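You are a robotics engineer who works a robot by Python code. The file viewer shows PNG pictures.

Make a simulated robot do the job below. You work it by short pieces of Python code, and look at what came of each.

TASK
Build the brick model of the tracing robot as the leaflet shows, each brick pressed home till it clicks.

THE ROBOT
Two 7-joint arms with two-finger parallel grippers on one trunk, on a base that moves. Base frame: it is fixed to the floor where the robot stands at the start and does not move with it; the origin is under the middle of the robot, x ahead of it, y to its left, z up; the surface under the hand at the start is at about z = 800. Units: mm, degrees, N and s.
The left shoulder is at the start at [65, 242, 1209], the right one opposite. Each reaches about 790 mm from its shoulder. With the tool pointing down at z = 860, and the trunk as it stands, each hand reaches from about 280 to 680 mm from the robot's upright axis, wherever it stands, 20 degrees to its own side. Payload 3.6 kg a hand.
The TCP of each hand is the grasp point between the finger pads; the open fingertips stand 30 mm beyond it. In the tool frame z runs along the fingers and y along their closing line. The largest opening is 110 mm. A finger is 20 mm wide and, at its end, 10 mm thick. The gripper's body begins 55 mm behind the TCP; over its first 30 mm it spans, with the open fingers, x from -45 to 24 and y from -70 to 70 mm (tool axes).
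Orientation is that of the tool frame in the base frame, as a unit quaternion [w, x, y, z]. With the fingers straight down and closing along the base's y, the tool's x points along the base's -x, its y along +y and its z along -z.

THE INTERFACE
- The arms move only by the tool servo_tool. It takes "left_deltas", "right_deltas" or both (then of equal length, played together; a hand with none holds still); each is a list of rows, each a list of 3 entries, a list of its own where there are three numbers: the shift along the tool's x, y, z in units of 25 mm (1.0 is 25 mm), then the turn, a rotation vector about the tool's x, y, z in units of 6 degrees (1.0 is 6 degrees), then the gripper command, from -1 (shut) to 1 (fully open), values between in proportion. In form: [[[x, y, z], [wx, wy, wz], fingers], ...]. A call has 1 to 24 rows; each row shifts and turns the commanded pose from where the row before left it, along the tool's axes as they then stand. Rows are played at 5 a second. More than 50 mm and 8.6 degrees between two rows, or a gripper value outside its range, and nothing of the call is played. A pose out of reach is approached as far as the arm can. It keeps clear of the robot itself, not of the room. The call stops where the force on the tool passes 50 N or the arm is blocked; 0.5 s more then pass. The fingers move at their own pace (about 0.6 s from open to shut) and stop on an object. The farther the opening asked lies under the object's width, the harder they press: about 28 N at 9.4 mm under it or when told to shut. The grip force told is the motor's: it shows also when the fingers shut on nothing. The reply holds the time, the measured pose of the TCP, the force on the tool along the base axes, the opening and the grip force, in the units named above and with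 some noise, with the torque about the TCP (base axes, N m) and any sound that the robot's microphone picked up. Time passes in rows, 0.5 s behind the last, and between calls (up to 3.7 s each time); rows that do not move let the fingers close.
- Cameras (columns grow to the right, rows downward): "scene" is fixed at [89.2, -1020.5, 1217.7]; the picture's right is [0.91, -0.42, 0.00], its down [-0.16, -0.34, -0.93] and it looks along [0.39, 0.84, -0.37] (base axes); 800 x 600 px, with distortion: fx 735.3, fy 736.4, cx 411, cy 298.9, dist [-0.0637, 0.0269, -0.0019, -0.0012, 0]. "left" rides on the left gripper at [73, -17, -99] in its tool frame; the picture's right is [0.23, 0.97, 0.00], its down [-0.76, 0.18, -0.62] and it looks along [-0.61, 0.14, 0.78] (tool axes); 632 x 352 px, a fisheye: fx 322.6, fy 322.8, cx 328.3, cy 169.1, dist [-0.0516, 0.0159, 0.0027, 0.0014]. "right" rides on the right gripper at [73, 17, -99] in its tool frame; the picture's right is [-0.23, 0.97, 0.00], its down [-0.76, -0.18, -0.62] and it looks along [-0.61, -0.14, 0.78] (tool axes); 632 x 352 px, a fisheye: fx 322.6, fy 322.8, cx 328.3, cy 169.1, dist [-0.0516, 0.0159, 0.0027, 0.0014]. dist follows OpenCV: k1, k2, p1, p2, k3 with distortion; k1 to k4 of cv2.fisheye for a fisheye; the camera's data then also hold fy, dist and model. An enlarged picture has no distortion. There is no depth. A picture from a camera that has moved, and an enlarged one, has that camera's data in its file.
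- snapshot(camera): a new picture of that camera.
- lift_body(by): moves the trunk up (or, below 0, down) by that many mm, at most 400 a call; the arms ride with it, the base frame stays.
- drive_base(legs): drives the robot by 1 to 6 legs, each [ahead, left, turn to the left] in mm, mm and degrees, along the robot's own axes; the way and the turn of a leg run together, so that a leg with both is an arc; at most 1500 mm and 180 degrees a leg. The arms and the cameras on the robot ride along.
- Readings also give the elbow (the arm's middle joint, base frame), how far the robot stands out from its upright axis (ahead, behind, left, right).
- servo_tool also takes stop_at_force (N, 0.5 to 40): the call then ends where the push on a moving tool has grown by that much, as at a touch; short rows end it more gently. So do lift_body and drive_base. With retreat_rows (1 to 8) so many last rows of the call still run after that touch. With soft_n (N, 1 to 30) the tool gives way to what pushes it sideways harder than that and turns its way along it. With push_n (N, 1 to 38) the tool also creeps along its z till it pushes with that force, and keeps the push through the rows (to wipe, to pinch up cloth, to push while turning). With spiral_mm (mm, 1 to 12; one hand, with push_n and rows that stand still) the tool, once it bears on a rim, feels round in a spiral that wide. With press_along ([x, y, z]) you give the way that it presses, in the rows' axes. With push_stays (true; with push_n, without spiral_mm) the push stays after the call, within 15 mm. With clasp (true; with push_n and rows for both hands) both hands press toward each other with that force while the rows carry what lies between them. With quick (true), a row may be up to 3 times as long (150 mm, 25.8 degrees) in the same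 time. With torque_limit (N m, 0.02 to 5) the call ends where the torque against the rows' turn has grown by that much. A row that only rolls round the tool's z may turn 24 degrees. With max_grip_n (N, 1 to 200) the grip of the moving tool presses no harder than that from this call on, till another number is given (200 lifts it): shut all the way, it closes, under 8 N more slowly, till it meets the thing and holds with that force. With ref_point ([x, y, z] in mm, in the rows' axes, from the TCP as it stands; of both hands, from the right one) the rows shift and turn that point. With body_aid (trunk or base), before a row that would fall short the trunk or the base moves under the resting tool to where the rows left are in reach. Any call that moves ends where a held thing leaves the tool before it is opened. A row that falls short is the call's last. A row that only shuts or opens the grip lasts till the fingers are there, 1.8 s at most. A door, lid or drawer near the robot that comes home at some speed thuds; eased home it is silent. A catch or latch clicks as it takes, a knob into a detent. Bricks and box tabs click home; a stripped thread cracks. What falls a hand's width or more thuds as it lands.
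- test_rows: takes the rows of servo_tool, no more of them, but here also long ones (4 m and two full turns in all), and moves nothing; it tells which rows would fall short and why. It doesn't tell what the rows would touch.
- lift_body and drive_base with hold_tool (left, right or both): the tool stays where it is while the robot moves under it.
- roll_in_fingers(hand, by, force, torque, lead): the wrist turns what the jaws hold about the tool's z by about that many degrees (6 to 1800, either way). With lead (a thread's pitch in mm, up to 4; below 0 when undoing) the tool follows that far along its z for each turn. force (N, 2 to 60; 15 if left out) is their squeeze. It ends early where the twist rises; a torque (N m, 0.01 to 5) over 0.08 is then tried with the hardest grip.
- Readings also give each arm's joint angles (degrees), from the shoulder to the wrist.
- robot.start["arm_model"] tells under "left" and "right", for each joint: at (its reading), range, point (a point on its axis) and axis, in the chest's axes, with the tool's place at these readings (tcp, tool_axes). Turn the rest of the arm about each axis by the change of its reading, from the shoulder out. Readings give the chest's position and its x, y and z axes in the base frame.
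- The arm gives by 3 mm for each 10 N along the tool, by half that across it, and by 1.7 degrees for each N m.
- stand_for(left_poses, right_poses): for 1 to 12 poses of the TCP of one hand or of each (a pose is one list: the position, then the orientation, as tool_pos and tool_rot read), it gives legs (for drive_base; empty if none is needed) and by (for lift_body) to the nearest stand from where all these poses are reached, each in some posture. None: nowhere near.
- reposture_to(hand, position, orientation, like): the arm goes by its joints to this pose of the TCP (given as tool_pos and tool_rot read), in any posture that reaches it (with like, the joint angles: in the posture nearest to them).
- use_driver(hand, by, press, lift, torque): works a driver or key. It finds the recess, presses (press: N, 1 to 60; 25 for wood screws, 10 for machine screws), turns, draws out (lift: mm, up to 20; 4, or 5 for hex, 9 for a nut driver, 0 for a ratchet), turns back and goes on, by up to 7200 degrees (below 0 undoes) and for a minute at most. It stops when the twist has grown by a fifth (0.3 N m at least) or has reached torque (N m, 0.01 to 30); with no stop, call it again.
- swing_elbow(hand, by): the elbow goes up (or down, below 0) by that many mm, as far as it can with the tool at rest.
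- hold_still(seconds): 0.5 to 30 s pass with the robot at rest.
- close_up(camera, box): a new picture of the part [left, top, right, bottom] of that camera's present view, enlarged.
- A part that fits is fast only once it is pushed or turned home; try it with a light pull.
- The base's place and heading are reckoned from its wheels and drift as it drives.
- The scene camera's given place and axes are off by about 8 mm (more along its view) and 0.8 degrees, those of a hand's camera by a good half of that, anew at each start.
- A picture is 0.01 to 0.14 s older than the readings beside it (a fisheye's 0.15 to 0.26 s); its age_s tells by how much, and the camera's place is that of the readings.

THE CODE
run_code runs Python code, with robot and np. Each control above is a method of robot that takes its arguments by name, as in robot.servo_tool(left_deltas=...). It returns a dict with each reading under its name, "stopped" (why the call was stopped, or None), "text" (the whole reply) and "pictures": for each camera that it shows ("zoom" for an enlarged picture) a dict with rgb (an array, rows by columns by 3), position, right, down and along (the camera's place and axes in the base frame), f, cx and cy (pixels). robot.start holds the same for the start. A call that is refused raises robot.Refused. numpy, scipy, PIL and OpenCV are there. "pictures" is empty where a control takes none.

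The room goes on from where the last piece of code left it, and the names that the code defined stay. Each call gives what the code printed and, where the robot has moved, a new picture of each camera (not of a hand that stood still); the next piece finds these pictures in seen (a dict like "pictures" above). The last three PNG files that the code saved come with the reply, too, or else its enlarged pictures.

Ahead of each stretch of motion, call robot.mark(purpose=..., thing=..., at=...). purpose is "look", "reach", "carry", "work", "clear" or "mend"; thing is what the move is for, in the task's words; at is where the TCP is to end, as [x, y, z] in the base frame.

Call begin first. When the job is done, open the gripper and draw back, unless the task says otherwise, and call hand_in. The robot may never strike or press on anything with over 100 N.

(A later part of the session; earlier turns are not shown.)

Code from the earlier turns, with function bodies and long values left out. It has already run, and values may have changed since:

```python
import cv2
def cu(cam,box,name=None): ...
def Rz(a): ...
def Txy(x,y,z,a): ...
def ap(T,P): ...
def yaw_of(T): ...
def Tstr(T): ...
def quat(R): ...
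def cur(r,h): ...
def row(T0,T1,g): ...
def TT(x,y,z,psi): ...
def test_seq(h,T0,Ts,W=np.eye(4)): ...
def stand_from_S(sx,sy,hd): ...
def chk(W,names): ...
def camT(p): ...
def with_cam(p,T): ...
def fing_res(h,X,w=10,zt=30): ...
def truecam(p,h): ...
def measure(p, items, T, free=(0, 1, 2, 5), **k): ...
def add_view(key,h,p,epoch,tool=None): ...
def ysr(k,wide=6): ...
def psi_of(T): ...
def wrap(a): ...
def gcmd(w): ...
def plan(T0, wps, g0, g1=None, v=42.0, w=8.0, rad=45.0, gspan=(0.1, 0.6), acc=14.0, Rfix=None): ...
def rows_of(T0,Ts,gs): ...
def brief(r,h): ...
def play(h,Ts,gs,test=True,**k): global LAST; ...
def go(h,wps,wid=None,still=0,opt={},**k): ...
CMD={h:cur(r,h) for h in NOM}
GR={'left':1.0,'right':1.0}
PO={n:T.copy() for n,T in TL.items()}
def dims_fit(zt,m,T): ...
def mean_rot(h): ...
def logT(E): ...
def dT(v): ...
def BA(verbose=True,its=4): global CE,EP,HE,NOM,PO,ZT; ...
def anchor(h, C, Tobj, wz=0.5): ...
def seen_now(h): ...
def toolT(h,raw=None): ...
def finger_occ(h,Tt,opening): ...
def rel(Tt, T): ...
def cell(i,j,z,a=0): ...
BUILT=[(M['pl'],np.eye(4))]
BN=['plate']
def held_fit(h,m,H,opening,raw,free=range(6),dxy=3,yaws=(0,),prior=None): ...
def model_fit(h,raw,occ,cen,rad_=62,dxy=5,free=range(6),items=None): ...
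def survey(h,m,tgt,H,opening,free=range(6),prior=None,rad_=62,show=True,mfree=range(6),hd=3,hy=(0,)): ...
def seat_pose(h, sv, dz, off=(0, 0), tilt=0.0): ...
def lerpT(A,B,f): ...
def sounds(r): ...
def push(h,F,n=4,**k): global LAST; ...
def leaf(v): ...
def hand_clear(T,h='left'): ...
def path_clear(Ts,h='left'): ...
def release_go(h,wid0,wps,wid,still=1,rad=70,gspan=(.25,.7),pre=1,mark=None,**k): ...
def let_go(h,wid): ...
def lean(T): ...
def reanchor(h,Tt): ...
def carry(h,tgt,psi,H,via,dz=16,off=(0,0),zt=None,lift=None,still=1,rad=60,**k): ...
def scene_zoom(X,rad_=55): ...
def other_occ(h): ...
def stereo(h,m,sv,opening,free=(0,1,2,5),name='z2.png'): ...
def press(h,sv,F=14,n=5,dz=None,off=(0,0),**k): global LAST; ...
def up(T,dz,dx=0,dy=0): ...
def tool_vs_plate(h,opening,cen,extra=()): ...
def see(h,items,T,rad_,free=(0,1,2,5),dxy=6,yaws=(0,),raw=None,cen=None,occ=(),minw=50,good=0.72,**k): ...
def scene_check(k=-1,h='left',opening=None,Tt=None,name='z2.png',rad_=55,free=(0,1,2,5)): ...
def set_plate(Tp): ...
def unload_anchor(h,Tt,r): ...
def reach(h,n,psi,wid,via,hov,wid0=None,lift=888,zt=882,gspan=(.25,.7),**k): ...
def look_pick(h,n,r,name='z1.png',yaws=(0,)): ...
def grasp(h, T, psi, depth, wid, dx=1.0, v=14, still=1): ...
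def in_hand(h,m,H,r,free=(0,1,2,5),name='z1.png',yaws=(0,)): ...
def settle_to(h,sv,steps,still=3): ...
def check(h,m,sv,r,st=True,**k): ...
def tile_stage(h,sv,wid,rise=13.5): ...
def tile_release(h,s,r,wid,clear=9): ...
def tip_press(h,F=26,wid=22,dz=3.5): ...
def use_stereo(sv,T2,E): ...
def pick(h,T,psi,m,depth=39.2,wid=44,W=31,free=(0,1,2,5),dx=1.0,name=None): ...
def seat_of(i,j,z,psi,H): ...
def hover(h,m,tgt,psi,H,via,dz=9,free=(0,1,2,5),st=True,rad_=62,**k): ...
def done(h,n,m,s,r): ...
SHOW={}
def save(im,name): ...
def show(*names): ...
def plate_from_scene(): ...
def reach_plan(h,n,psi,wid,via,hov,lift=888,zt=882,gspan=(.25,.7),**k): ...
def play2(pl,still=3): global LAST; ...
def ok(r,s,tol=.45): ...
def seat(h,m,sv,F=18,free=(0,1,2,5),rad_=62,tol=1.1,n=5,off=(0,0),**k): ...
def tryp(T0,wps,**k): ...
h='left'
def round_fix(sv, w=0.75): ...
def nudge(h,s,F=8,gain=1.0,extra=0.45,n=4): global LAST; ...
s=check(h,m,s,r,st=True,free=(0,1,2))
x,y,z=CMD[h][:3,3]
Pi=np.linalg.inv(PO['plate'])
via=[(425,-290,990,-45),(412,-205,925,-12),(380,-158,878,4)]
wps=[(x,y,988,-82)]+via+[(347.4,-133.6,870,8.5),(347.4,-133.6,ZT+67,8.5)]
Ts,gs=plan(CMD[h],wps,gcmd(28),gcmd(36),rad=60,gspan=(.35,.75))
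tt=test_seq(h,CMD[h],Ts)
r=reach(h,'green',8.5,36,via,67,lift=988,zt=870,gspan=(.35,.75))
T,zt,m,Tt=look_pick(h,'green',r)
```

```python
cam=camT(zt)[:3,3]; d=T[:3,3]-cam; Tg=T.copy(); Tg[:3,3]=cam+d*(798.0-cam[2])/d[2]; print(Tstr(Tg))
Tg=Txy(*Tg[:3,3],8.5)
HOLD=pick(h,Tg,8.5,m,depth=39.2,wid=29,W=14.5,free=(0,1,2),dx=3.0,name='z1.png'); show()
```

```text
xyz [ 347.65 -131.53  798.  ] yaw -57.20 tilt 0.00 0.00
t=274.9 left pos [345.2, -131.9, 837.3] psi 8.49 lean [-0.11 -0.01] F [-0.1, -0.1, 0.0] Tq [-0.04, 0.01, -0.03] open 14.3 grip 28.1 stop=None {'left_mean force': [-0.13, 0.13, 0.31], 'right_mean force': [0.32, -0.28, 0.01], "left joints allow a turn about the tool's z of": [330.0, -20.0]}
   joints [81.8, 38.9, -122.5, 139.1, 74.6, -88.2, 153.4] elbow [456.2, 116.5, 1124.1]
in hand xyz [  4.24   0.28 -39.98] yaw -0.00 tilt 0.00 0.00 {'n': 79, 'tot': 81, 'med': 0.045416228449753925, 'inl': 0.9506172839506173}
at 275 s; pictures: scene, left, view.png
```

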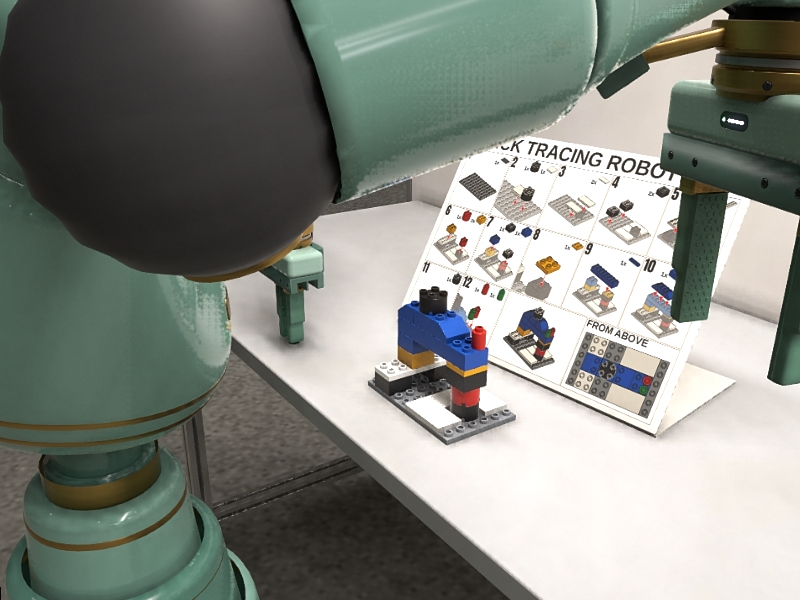

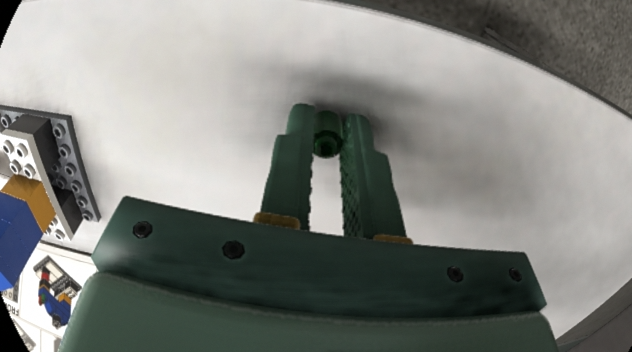

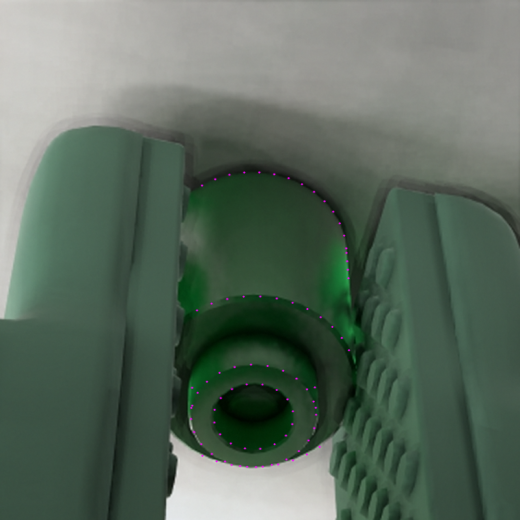

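```python
psi=yaw_of(PO['plate'])+90; print(psi)
tgt=seat_of(8,2,89.6,psi,HOLD); print(Tstr(PO['plate']@tgt),Tstr(tgt))
Pi=np.linalg.inv(PO['plate'])
S=PO['plate']@tgt; c=S[:3,3]+PO['plate'][:3,:3]@[0,-7,0]-Rz(psi)@HOLD[:3,3]
via=[(388,-178,890,psi),(402,-290,960,psi),(412,-385,972,psi)]
Ts,gs=plan(CMD[h],[(*CMD[h][:2,3],866,psi)]+via+[(c[0],c[1],966,psi),(c[0],c[1],c[2]+12,psi)],GR[h],rad=60)
for t in Ts: print(np.round(ap(Pi,t[:3,3]+Rz(psi)@HOLD[:3,3]),0),np.round(t[:3,3]))
print(test_seq(h,CMD[h],Ts+[TT(*(S[:3,3]-Rz(psi)@HOLD[:3,3]-[0,0,6]),psi)]), path_clear(Ts,h))
```

```text
8.576021081932637
xyz [ 451.57 -416.78  886.58] yaw 8.58 tilt 0.00 0.00 xyz [56.  -8.  89.6] yaw 90.00 tilt 0.00 0.00
[-242.  -67.   10.] [ 345. -132.  847.]
[-234.  -62.   30.] [ 351. -139.  867.]
[-206.  -44.   46.] [ 373. -163.  883.]
[-172.  -34.   65.] [ 388. -196.  902.]
[-137.  -32.   86.] [ 395. -231.  923.]
[-101.  -33.  106.] [ 399. -266.  943.]
[-63. -35. 122.] [ 403. -304.  959.]
[-23. -36. 130.] [ 408. -343.  967.]
[ 17. -34. 133.] [ 416. -383.  970.]
[ 49. -19. 128.] [ 435. -412.  965.]
[ 56. -15. 110.] [ 440. -419.  947.]
[ 56. -15. 102.] [ 440. -419.  939.]
every row is in reach 132.2025304294097
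at 275 s; pictures: scene
```

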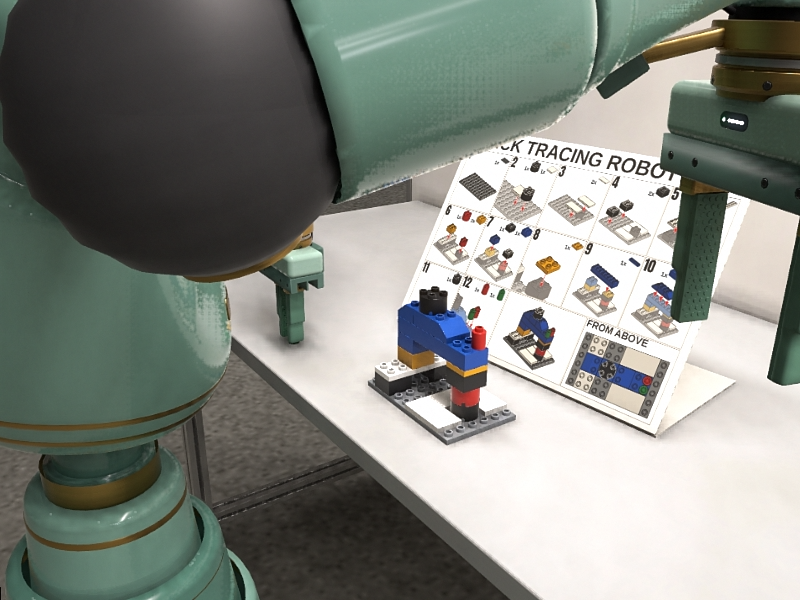

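```python
r,sv=hover(h,m,tgt,psi,HOLD,via,dz=12,off=(0,-7),lift=866,zt=966,free=(0,1,2)); show()
```

```text
rows 12 leaflet clearance 132
t=277.9 left pos [441.7, -418.7, 938.1] psi 9.06 lean [0.11 0.01] F [-0.4, 0.3, 0.0] Tq [-0.03, 0.02, 0.0] open 14.3 grip 27.4 stop=None {'left_mean force': [0.16, -0.08, -0.07], 'right_mean force': [-0.32, 0.28, 0.05], "left joints allow a turn about the tool's z of": [330.0, -60.0]}
   joints [95.2, -7.9, -102.3, 85.8, 116.3, -92.8, 140.0] elbow [478.0, -140.8, 1191.7]
in hand xyz [  3.9    0.19 -39.38] yaw 0.00 tilt 0.00 -0.00 {'n': 80, 'tot': 81, 'med': 0.04787900245793187, 'inl': 0.8888888888888888}
plate xyz [ 451.3  -359.89  796.76] yaw -81.23 tilt -0.01 -0.18 {'n': 2128, 'tot': 2247, 'med': 0.07831151742385548, 'inl': 0.8175344904316867}
part from its seat xyz [-7.39 -2.39 11.97] yaw 0.39 tilt -0.13 -0.19
scene: plate xyz [ 450.78 -362.47  797.51] yaw -81.34 tilt 0.00 0.00 {'n': 2036, 'tot': 2073, 'med': 0.08794475483420953, 'inl': 0.8567293777134588}
stereo: part from its seat xyz [-7.32 -2.39 11.91] yaw 0.39 tilt -0.13 -0.19 {'n': 130, 'tot': 132, 'med': 0.05970861023587164, 'inl': 0.8863636363636364}
at 278 s; pictures: scene, left, view.png
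```

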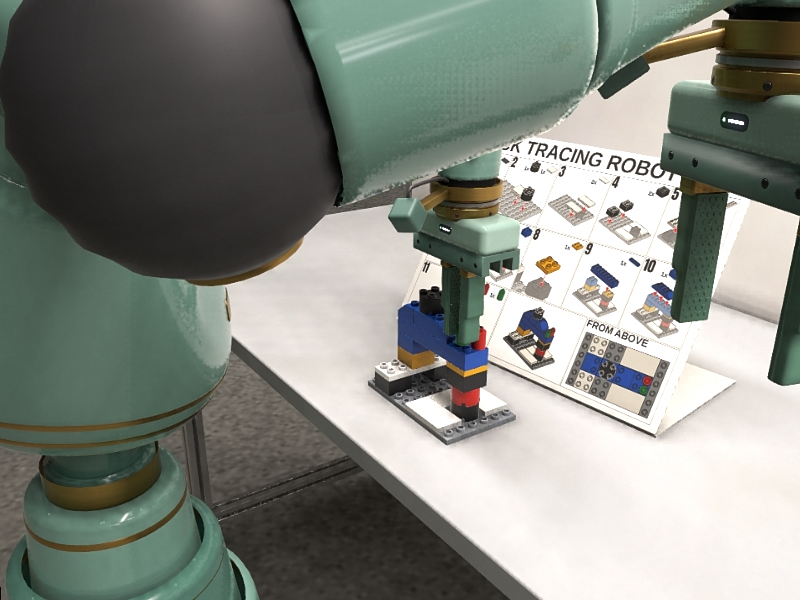

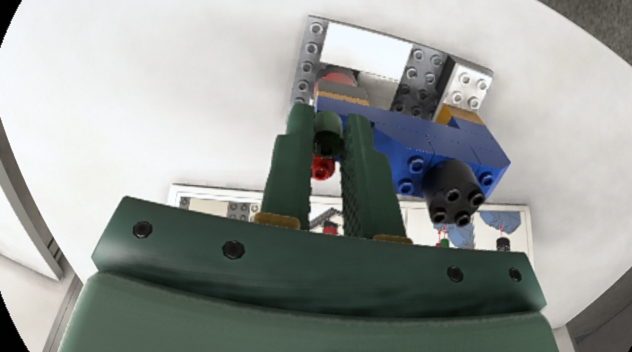

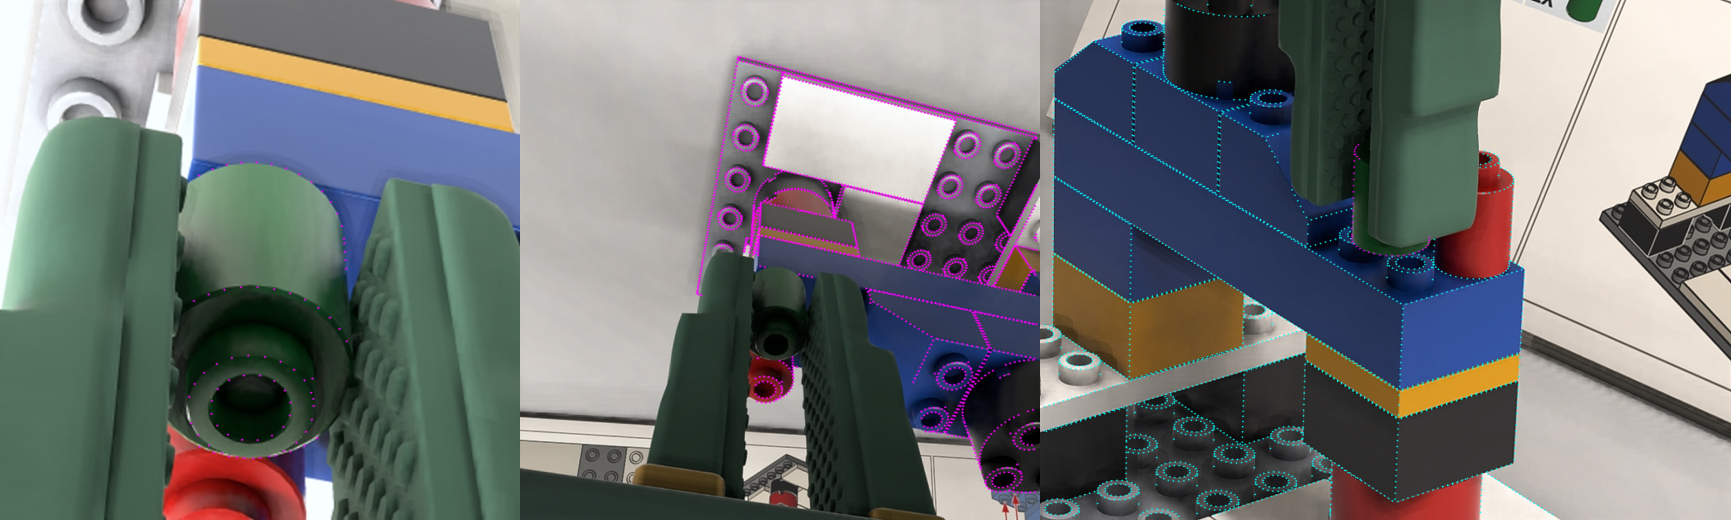

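```python
round_fix(sv); e=sv['E'][:2,3]; end=np.array([-.4,-.35])
r=settle_to(h,sv,[(8.5,tuple(e*.45+end)),(6.4,tuple(e*.12+end)),(5.7,tuple(end))])
s=check(h,m,sv,r,st=True,free=(0,1,2)); round_fix(s); set_plate(s['Tp']); show()
```

```text
used xyz [-7.34 -2.39 11.93] yaw 0.00 tilt -0.13 -0.19 | hold xyz [  3.95   0.19 -39.42] yaw -0.39 tilt 0.00 -0.00
t=279.2 left pos [449.0, -415.6, 933.3] psi 9.18 lean [0.11 0.01] F [0.1, 0.0, 0.1] Tq [-0.02, 0.03, -0.04] open 14.3 grip 27.9 stop=None {'left_mean force': [0.05, -0.08, -0.24], 'right_mean force': [-0.1, 0.41, -0.32], "left joints allow a turn about the tool's z of": [330.0, -60.0]}
   joints [94.5, -7.1, -102.6, 85.4, 115.6, -92.5, 138.9] elbow [478.5, -133.5, 1186.9]
in hand xyz [  3.81   0.18 -39.26] yaw -0.39 tilt 0.00 -0.00 {'n': 81, 'tot': 81, 'med': 0.04131090657995523, 'inl': 0.8888888888888888}
plate xyz [ 450.8  -360.2   797.81] yaw -81.37 tilt 0.04 -0.17 {'n': 2206, 'tot': 2336, 'med': 0.081677733273084, 'inl': 0.8047945205479452}
part from its seat xyz [-0.14  0.47  6.36] yaw 0.01 tilt -0.21 -0.16
scene: plate xyz [ 450.92 -362.11  797.37] yaw -81.31 tilt 0.00 0.00 {'n': 1948, 'tot': 2004, 'med': 0.08583681985456419, 'inl': 0.8587824351297405}
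stereo: part from its seat xyz [-0.22  0.45  6.47] yaw 0.01 tilt -0.21 -0.16 {'n': 131, 'tot': 131, 'med': 0.043682631448123795, 'inl': 0.9083969465648855}
used xyz [-0.2   0.45  6.44] yaw 0.00 tilt -0.21 -0.16 | hold xyz [  3.76   0.17 -39.18] yaw -0.40 tilt 0.00 -0.00
at 279 s; pictures: scene, left, view.png
```

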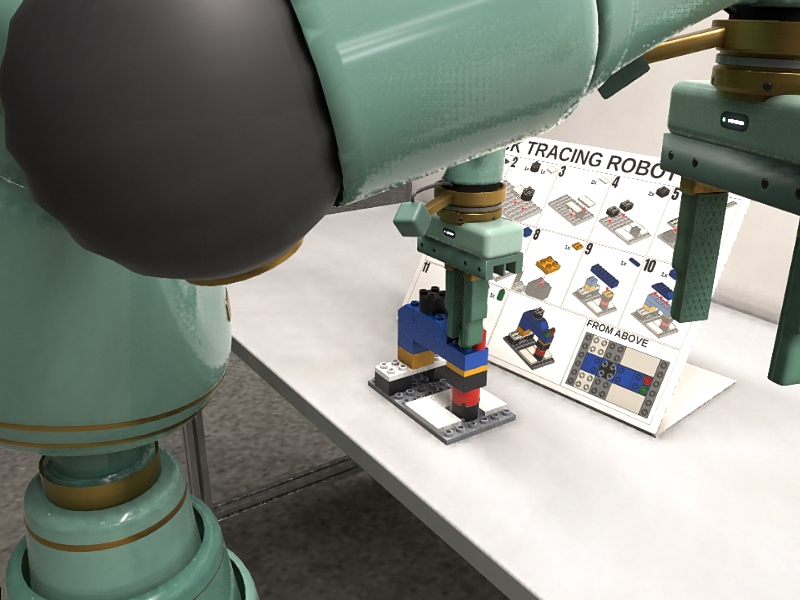

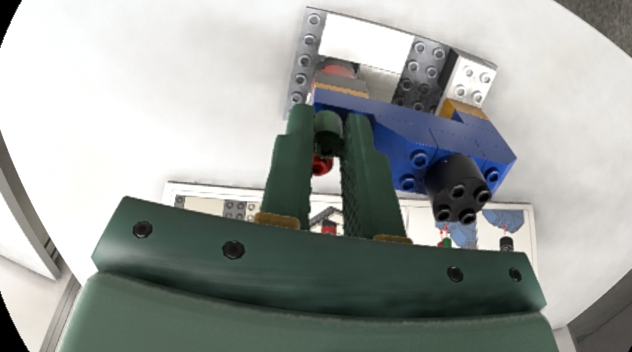

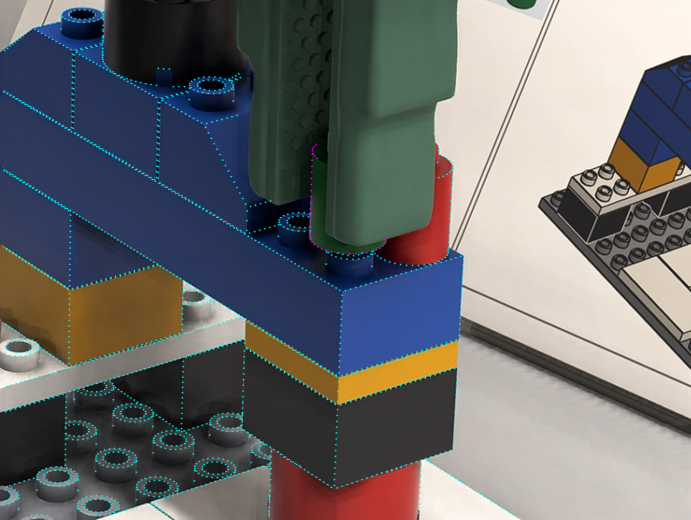

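```python
r=press(h,s,3,4,off=(0.1,0.05)); print(r.get('heard'))
s=check(h,m,s,r,st=True,free=(0,1,2)); round_fix(s); set_plate(s['Tp'])
if s['E'][2,3]<3.4:
    r=push(h,14,4); print(r.get('heard'))
    s=check(h,m,s,r,st=True,free=(0,1,2)); round_fix(s); set_plate(s['Tp'])
show()
```

```text
t=280.2 left pos [448.8, -416.2, 930.8] psi 9.06 lean [0.11 0.01] F [-0.5, 0.6, 2.4] Tq [0.06, 0.02, 0.0] open 14.3 grip 27.8 stop=None {'left_mean force': [0.01, 0.21, 0.5], 'right_mean force': [0.34, 0.43, -0.16], "left joints allow a turn about the tool's z of": [330.0, -60.0]}
   joints [94.1, -7.2, -102.8, 85.0, 115.2, -92.3, 138.5] elbow [477.6, -132.0, 1182.7] []
None
in hand xyz [  3.81   0.18 -39.25] yaw -0.40 tilt 0.00 -0.00 {'n': 80, 'tot': 81, 'med': 0.039274249541000755, 'inl': 0.8888888888888888}
plate xyz [ 451.06 -360.15  796.86] yaw -81.28 tilt -0.07 -0.21 {'n': 2245, 'tot': 2379, 'med': 0.0824356498099817, 'inl': 0.8028583438419504}
part from its seat xyz [-0.12  0.03  4.  ] yaw -0.01 tilt -0.20 -0.17
scene: plate xyz [ 451.03 -362.23  797.48] yaw -81.22 tilt 0.00 0.00 {'n': 1955, 'tot': 1998, 'med': 0.08374302304572386, 'inl': 0.8693693693693694}
stereo: part from its seat xyz [0.32 0.18 3.18] yaw -0.02 tilt -0.20 -0.17 {'n': 130, 'tot': 132, 'med': 0.06756367315944964, 'inl': 0.8484848484848485}
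used xyz [0.21 0.15 3.39] yaw 0.00 tilt -0.20 -0.17 | hold xyz [  4.15   0.3  -39.87] yaw -0.39 tilt 0.00 -0.00
t=281.2 left pos [448.4, -416.9, 926.1] psi 9.06 lean [ 0.01 -0.11] F [-0.6, 2.3, 15.0] Tq [0.07, 0.03, 0.01] open 14.3 grip 28.4 stop=None {'left_mean force': [0.95, 0.34, 7.2], 'right_mean force': [-0.07, -0.36, -0.12], "left joints allow a turn about the tool's z of": [320.0, -60.0], 'heard': 'click'}
   joints [93.6, -7.4, -103.0, 84.5, 114.8, -92.1, 138.3] elbow [476.6, -137.1, 1181.7] ['heard: click']
click
in hand xyz [  3.88   0.2  -39.34] yaw -0.39 tilt 0.00 -0.00 {'n': 81, 'tot': 83, 'med': 0.05424183914760721, 'inl': 0.8795180722891566}
plate xyz [ 450.94 -359.72  796.31] yaw -81.27 tilt 0.07 -0.10 {'n': 2231, 'tot': 2363, 'med': 0.08254850073176978, 'inl': 0.7913669064748201}
part from its seat xyz [-0.09  0.11  0.07] yaw -0.13 tilt -0.25 -0.18
scene: plate xyz [ 451.06 -362.09  797.37] yaw -81.22 tilt 0.00 0.00 {'n': 1955, 'tot': 1992, 'med': 0.08708170614129387, 'inl': 0.858433734939759}
stereo: part from its seat xyz [ 0.    0.12 -0.05] yaw -0.13 tilt -0.25 -0.18 {'n': 129, 'tot': 131, 'med': 0.056406006811329686, 'inl': 0.9236641221374046}
used xyz [-0.02  0.12 -0.02] yaw -0.00 tilt -0.25 -0.18 | hold xyz [  3.95   0.21 -39.44] yaw -0.26 tilt 0.00 -0.00
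at 281 s; pictures: scene, left, view.png
```

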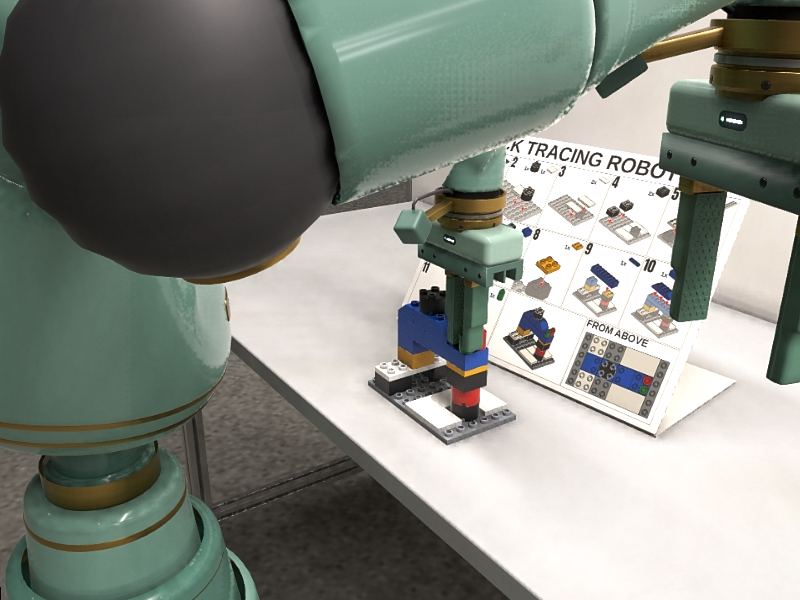

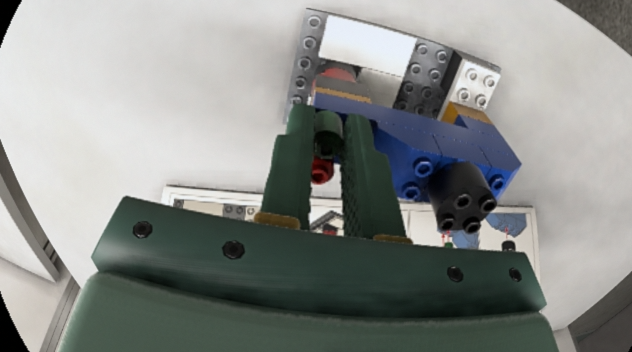

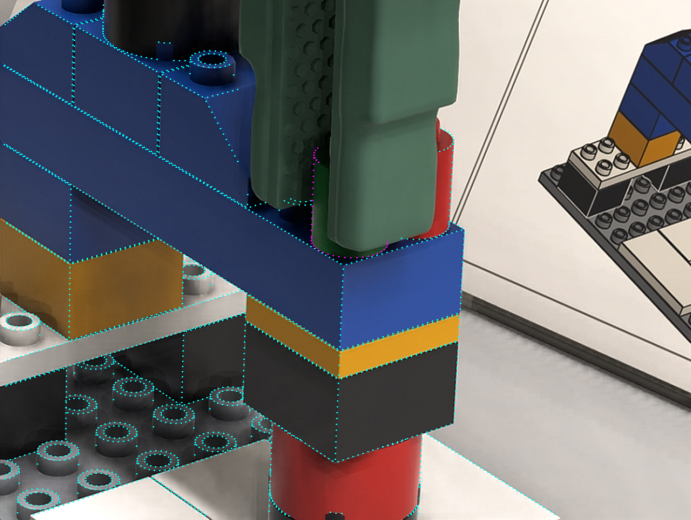

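```python
ok(r,s); done(h,'green',m,s,r); SHOW.clear()
x,y,z=CMD[h][:3,3]; p0=psi_of(CMD[h])
wps=[(x,y,1005,p0),(425,-370,1060,p0)]
Ts,gs=plan(CMD[h],wps,gcmd(24.5),gcmd(24.5),rad=40)
gs=[gcmd(24.5) if t[2,3]<985 else None for t in Ts]; k=sum(g is None for g in gs); j=len(gs)-k
for a in range(k): gs[j+a]=float(gcmd(24.5)+(1-gcmd(24.5))*(a+1)/k)
for t,g in zip(Ts,gs): print(np.round(t[:3,3]),round(g,2))
tt=test_seq(h,CMD[h],Ts); print(tt,path_clear(Ts,h)); assert 'every row' in tt
r=let_go(h,24.5); assert abs(r['left_contact_force'][2])<4
robot.mark(purpose='clear',thing='draw back from the finished brick model',at=[425,-370,1060])
r=play(h,Ts,gs)
```

```text
scene: plate xyz [ 451.17 -361.9   797.25] yaw -81.23 tilt 0.00 0.00 0.86 | height over the seat -0.42 {'n': 2, 'tot': 2, 'med': 0.00814309524192033, 'inl': 1.0}
[ 448. -417.  927.] -0.55
[ 448. -417.  948.] -0.55
[ 447. -416.  981.] -0.55
[ 442. -405. 1016.] -0.17
[ 433. -387. 1040.] 0.22
[ 427. -375. 1055.] 0.61
[ 425. -370. 1060.] 1.0
every row is in reach 147.74126311019162
t=282.2 left pos [448.9, -416.6, 926.1] psi 9.06 lean [0. 0.] F [-0.2, 0.6, 0.5] Tq [-0.01, -0.01, -0.05] open 24.3 grip 0.0 stop=None {'left_mean force': [0.2, 0.15, 0.86], 'right_mean force': [0.01, 0.32, 0.12], "left joints allow a turn about the tool's z of": [330.0, -60.0]}
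   joints [93.7, -7.4, -103.0, 84.5, 114.8, -92.0, 138.2] elbow [476.6, -137.1, 1181.7]
t=284.1 left pos [424.8, -369.6, 1063.3] psi 8.95 lean [ 0.01 -0.11] F [-0.7, -0.3, -0.3] Tq [0.03, 0.01, 0.03] open 109.7 grip 0.1 stop=None {"left joints allow a turn about the tool's z of": [360.0, -60.0]}
   joints [112.6, 1.7, -95.0, 101.7, 134.5, -99.4, 147.1] elbow [486.6, -85.3, 1286.6]
at 284 s; pictures: scene, left, 980_zoom.png
```

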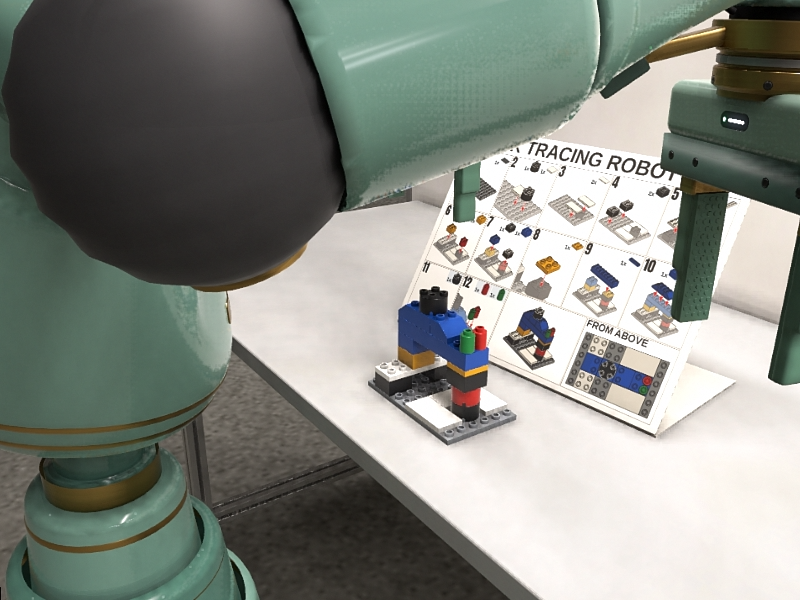

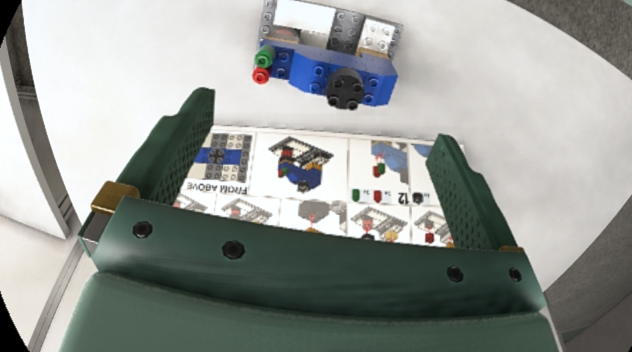

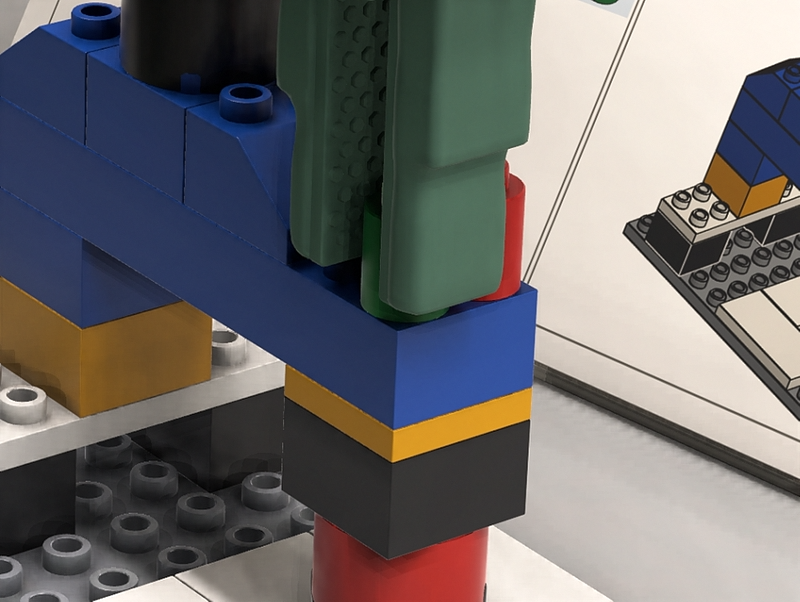

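```python
plate_from_scene()
for k in range(1,len(BUILT)):
    print(BN[k],end=': ')
    try: scene_check(k,name=None)
    except Exception as e: print('not visible',e)
a=cu('scene',[355,275,575,450])['rgb']; b=cu('left',[235,0,420,125])['rgb']; c=cu('scene',[555,310,685,425])['rgb']
save(a,'z1.png'); save(cv2.rotate(b,cv2.ROTATE_180),'z2.png'); save(c,'z3.png'); show()
```

```text
scene: plate xyz [ 451.11 -362.72  797.48] yaw -81.26 tilt 0.00 0.00 0.85
kround1: scene: plate xyz [ 450.76 -363.31  797.9 ] yaw -81.25 tilt 0.00 0.00 0.9 | height over the seat 0.32 {'n': 87, 'tot': 88, 'med': 0.09817310603706096, 'inl': 0.8181818181818182}
tile22: scene: plate xyz [ 450.85 -363.17  797.82] yaw -81.24 tilt 0.00 0.00 0.89 | height over the seat 0.12 {'n': 58, 'tot': 58, 'med': 0.0258384412293576, 'inl': 0.9827586206896551}
tileA: scene: plate xyz [ 450.83 -363.22  797.85] yaw -81.24 tilt 0.00 0.00 0.89 | height over the seat -0.02 {'n': 223, 'tot': 224, 'med': 0.05017504384364539, 'inl': 0.9330357142857143}
tileB: scene: plate xyz [ 450.7  -363.41  797.97] yaw -81.26 tilt 0.00 0.00 0.88 | height over the seat 0.07 {'n': 98, 'tot': 99, 'med': 0.017333063937407696, 'inl': 0.9797979797979798}
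k2: scene: plate xyz [ 450.85 -363.28  797.8 ] yaw -81.25 tilt 0.00 0.00 0.85 | height over the seat 0.14 {'n': 51, 'tot': 54, 'med': 0.06801261107999075, 'inl': 0.9074074074074074}
k3: scene: plate xyz [ 450.8  -363.35  797.82] yaw -81.27 tilt 0.00 0.00 0.87 | height over the seat 0.17 {'n': 126, 'tot': 126, 'med': 0.044445776527621106, 'inl': 0.8888888888888888}
wplate: scene: plate xyz [ 450.7  -363.65  798.1 ] yaw -81.23 tilt 0.00 0.00 0.82 | height over the seat -0.11 {'n': 398, 'tot': 399, 'med': 0.04010726281211084, 'inl': 0.9398496240601504}
rround: scene: plate xyz [ 450.62 -363.61  798.03] yaw -81.26 tilt 0.00 0.00 0.88 | height over the seat 0.15 {'n': 68, 'tot': 68, 'med': 0.057092609968533076, 'inl': 0.9117647058823529}
orange: scene: plate xyz [ 451.04 -363.03  797.69] yaw -81.17 tilt 0.00 0.00 0.82 | height over the seat -0.06 {'n': 122, 'tot': 122, 'med': 0.1236756969745251, 'inl': 0.6721311475409836}
k1: scene: plate xyz [ 450.87 -363.1   797.78] yaw -81.25 tilt 0.00 0.00 0.87 | height over the seat 0.15 {'n': 134, 'tot': 138, 'med': 0.09952354511986569, 'inl': 0.8333333333333334}
bl1: scene: plate xyz [ 451.28 -362.55  797.41] yaw -81.13 tilt 0.00 0.00 0.83 | height over the seat 0.15 {'n': 93, 'tot': 94, 'med': 0.08231785891083272, 'inl': 0.8617021276595744}
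oplate: scene: plate xyz [ 450.9  -363.16  797.75] yaw -81.21 tilt 0.00 0.00 0.84 | height over the seat 0.10 {'n': 105, 'tot': 105, 'med': 0.11311660331485489, 'inl': 0.7714285714285715}
long: scene: plate xyz [ 451.37 -362.44  797.35] yaw -81.14 tilt 0.00 0.00 0.82 | height over the seat -0.00 {'n': 329, 'tot': 333, 'med': 0.08169870980373628, 'inl': 0.8918918918918919}
bl2: scene: plate xyz [ 451.23 -362.68  797.38] yaw -81.19 tilt 0.00 0.00 0.83 | height over the seat 0.06 {'n': 108, 'tot': 110, 'med': 0.06643879870531064, 'inl': 0.8272727272727273}
sl1: scene: plate xyz [ 451.48 -362.36  797.26] yaw -81.19 tilt 0.00 0.00 0.82 | height over the seat 0.03 {'n': 121, 'tot': 124, 'med': 0.10343465648423379, 'inl': 0.8306451612903226}
sl2: scene: plate xyz [ 451.46 -362.29  797.26] yaw -81.15 tilt 0.00 0.00 0.83 | height over the seat -0.04 {'n': 197, 'tot': 226, 'med': 0.05731762068550462, 'inl': 0.8008849557522124}
kround2: scene: plate xyz [ 451.63 -362.    797.09] yaw -81.19 tilt 0.00 0.00 0.82 | height over the seat 0.04 {'n': 271, 'tot': 275, 'med': 0.1064735690911602, 'inl': 0.7963636363636364}
red: scene: plate xyz [ 451.34 -362.43  797.29] yaw -81.12 tilt 0.00 0.00 0.83 | height over the seat -0.16 {'n': 105, 'tot': 106, 'med': 0.06566414440652998, 'inl': 0.9150943396226415}
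green: scene: plate xyz [ 451.37 -362.3   797.28] yaw -81.15 tilt 0.00 0.00 0.84 | height over the seat -0.13 {'n': 125, 'tot': 126, 'med': 0.08370941128981502, 'inl': 0.8809523809523809}
at 284 s; pictures: view.png
```

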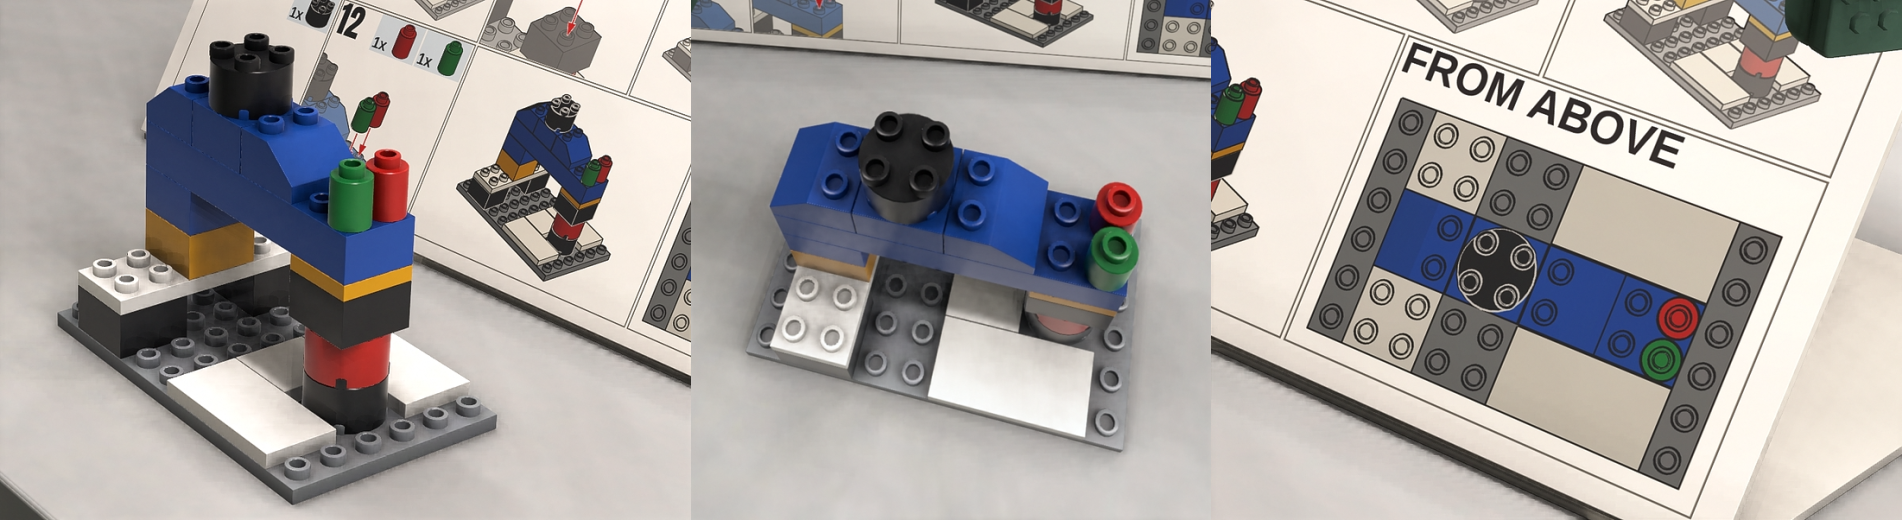

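Request:
hand_in()

```text
Handed in.
```

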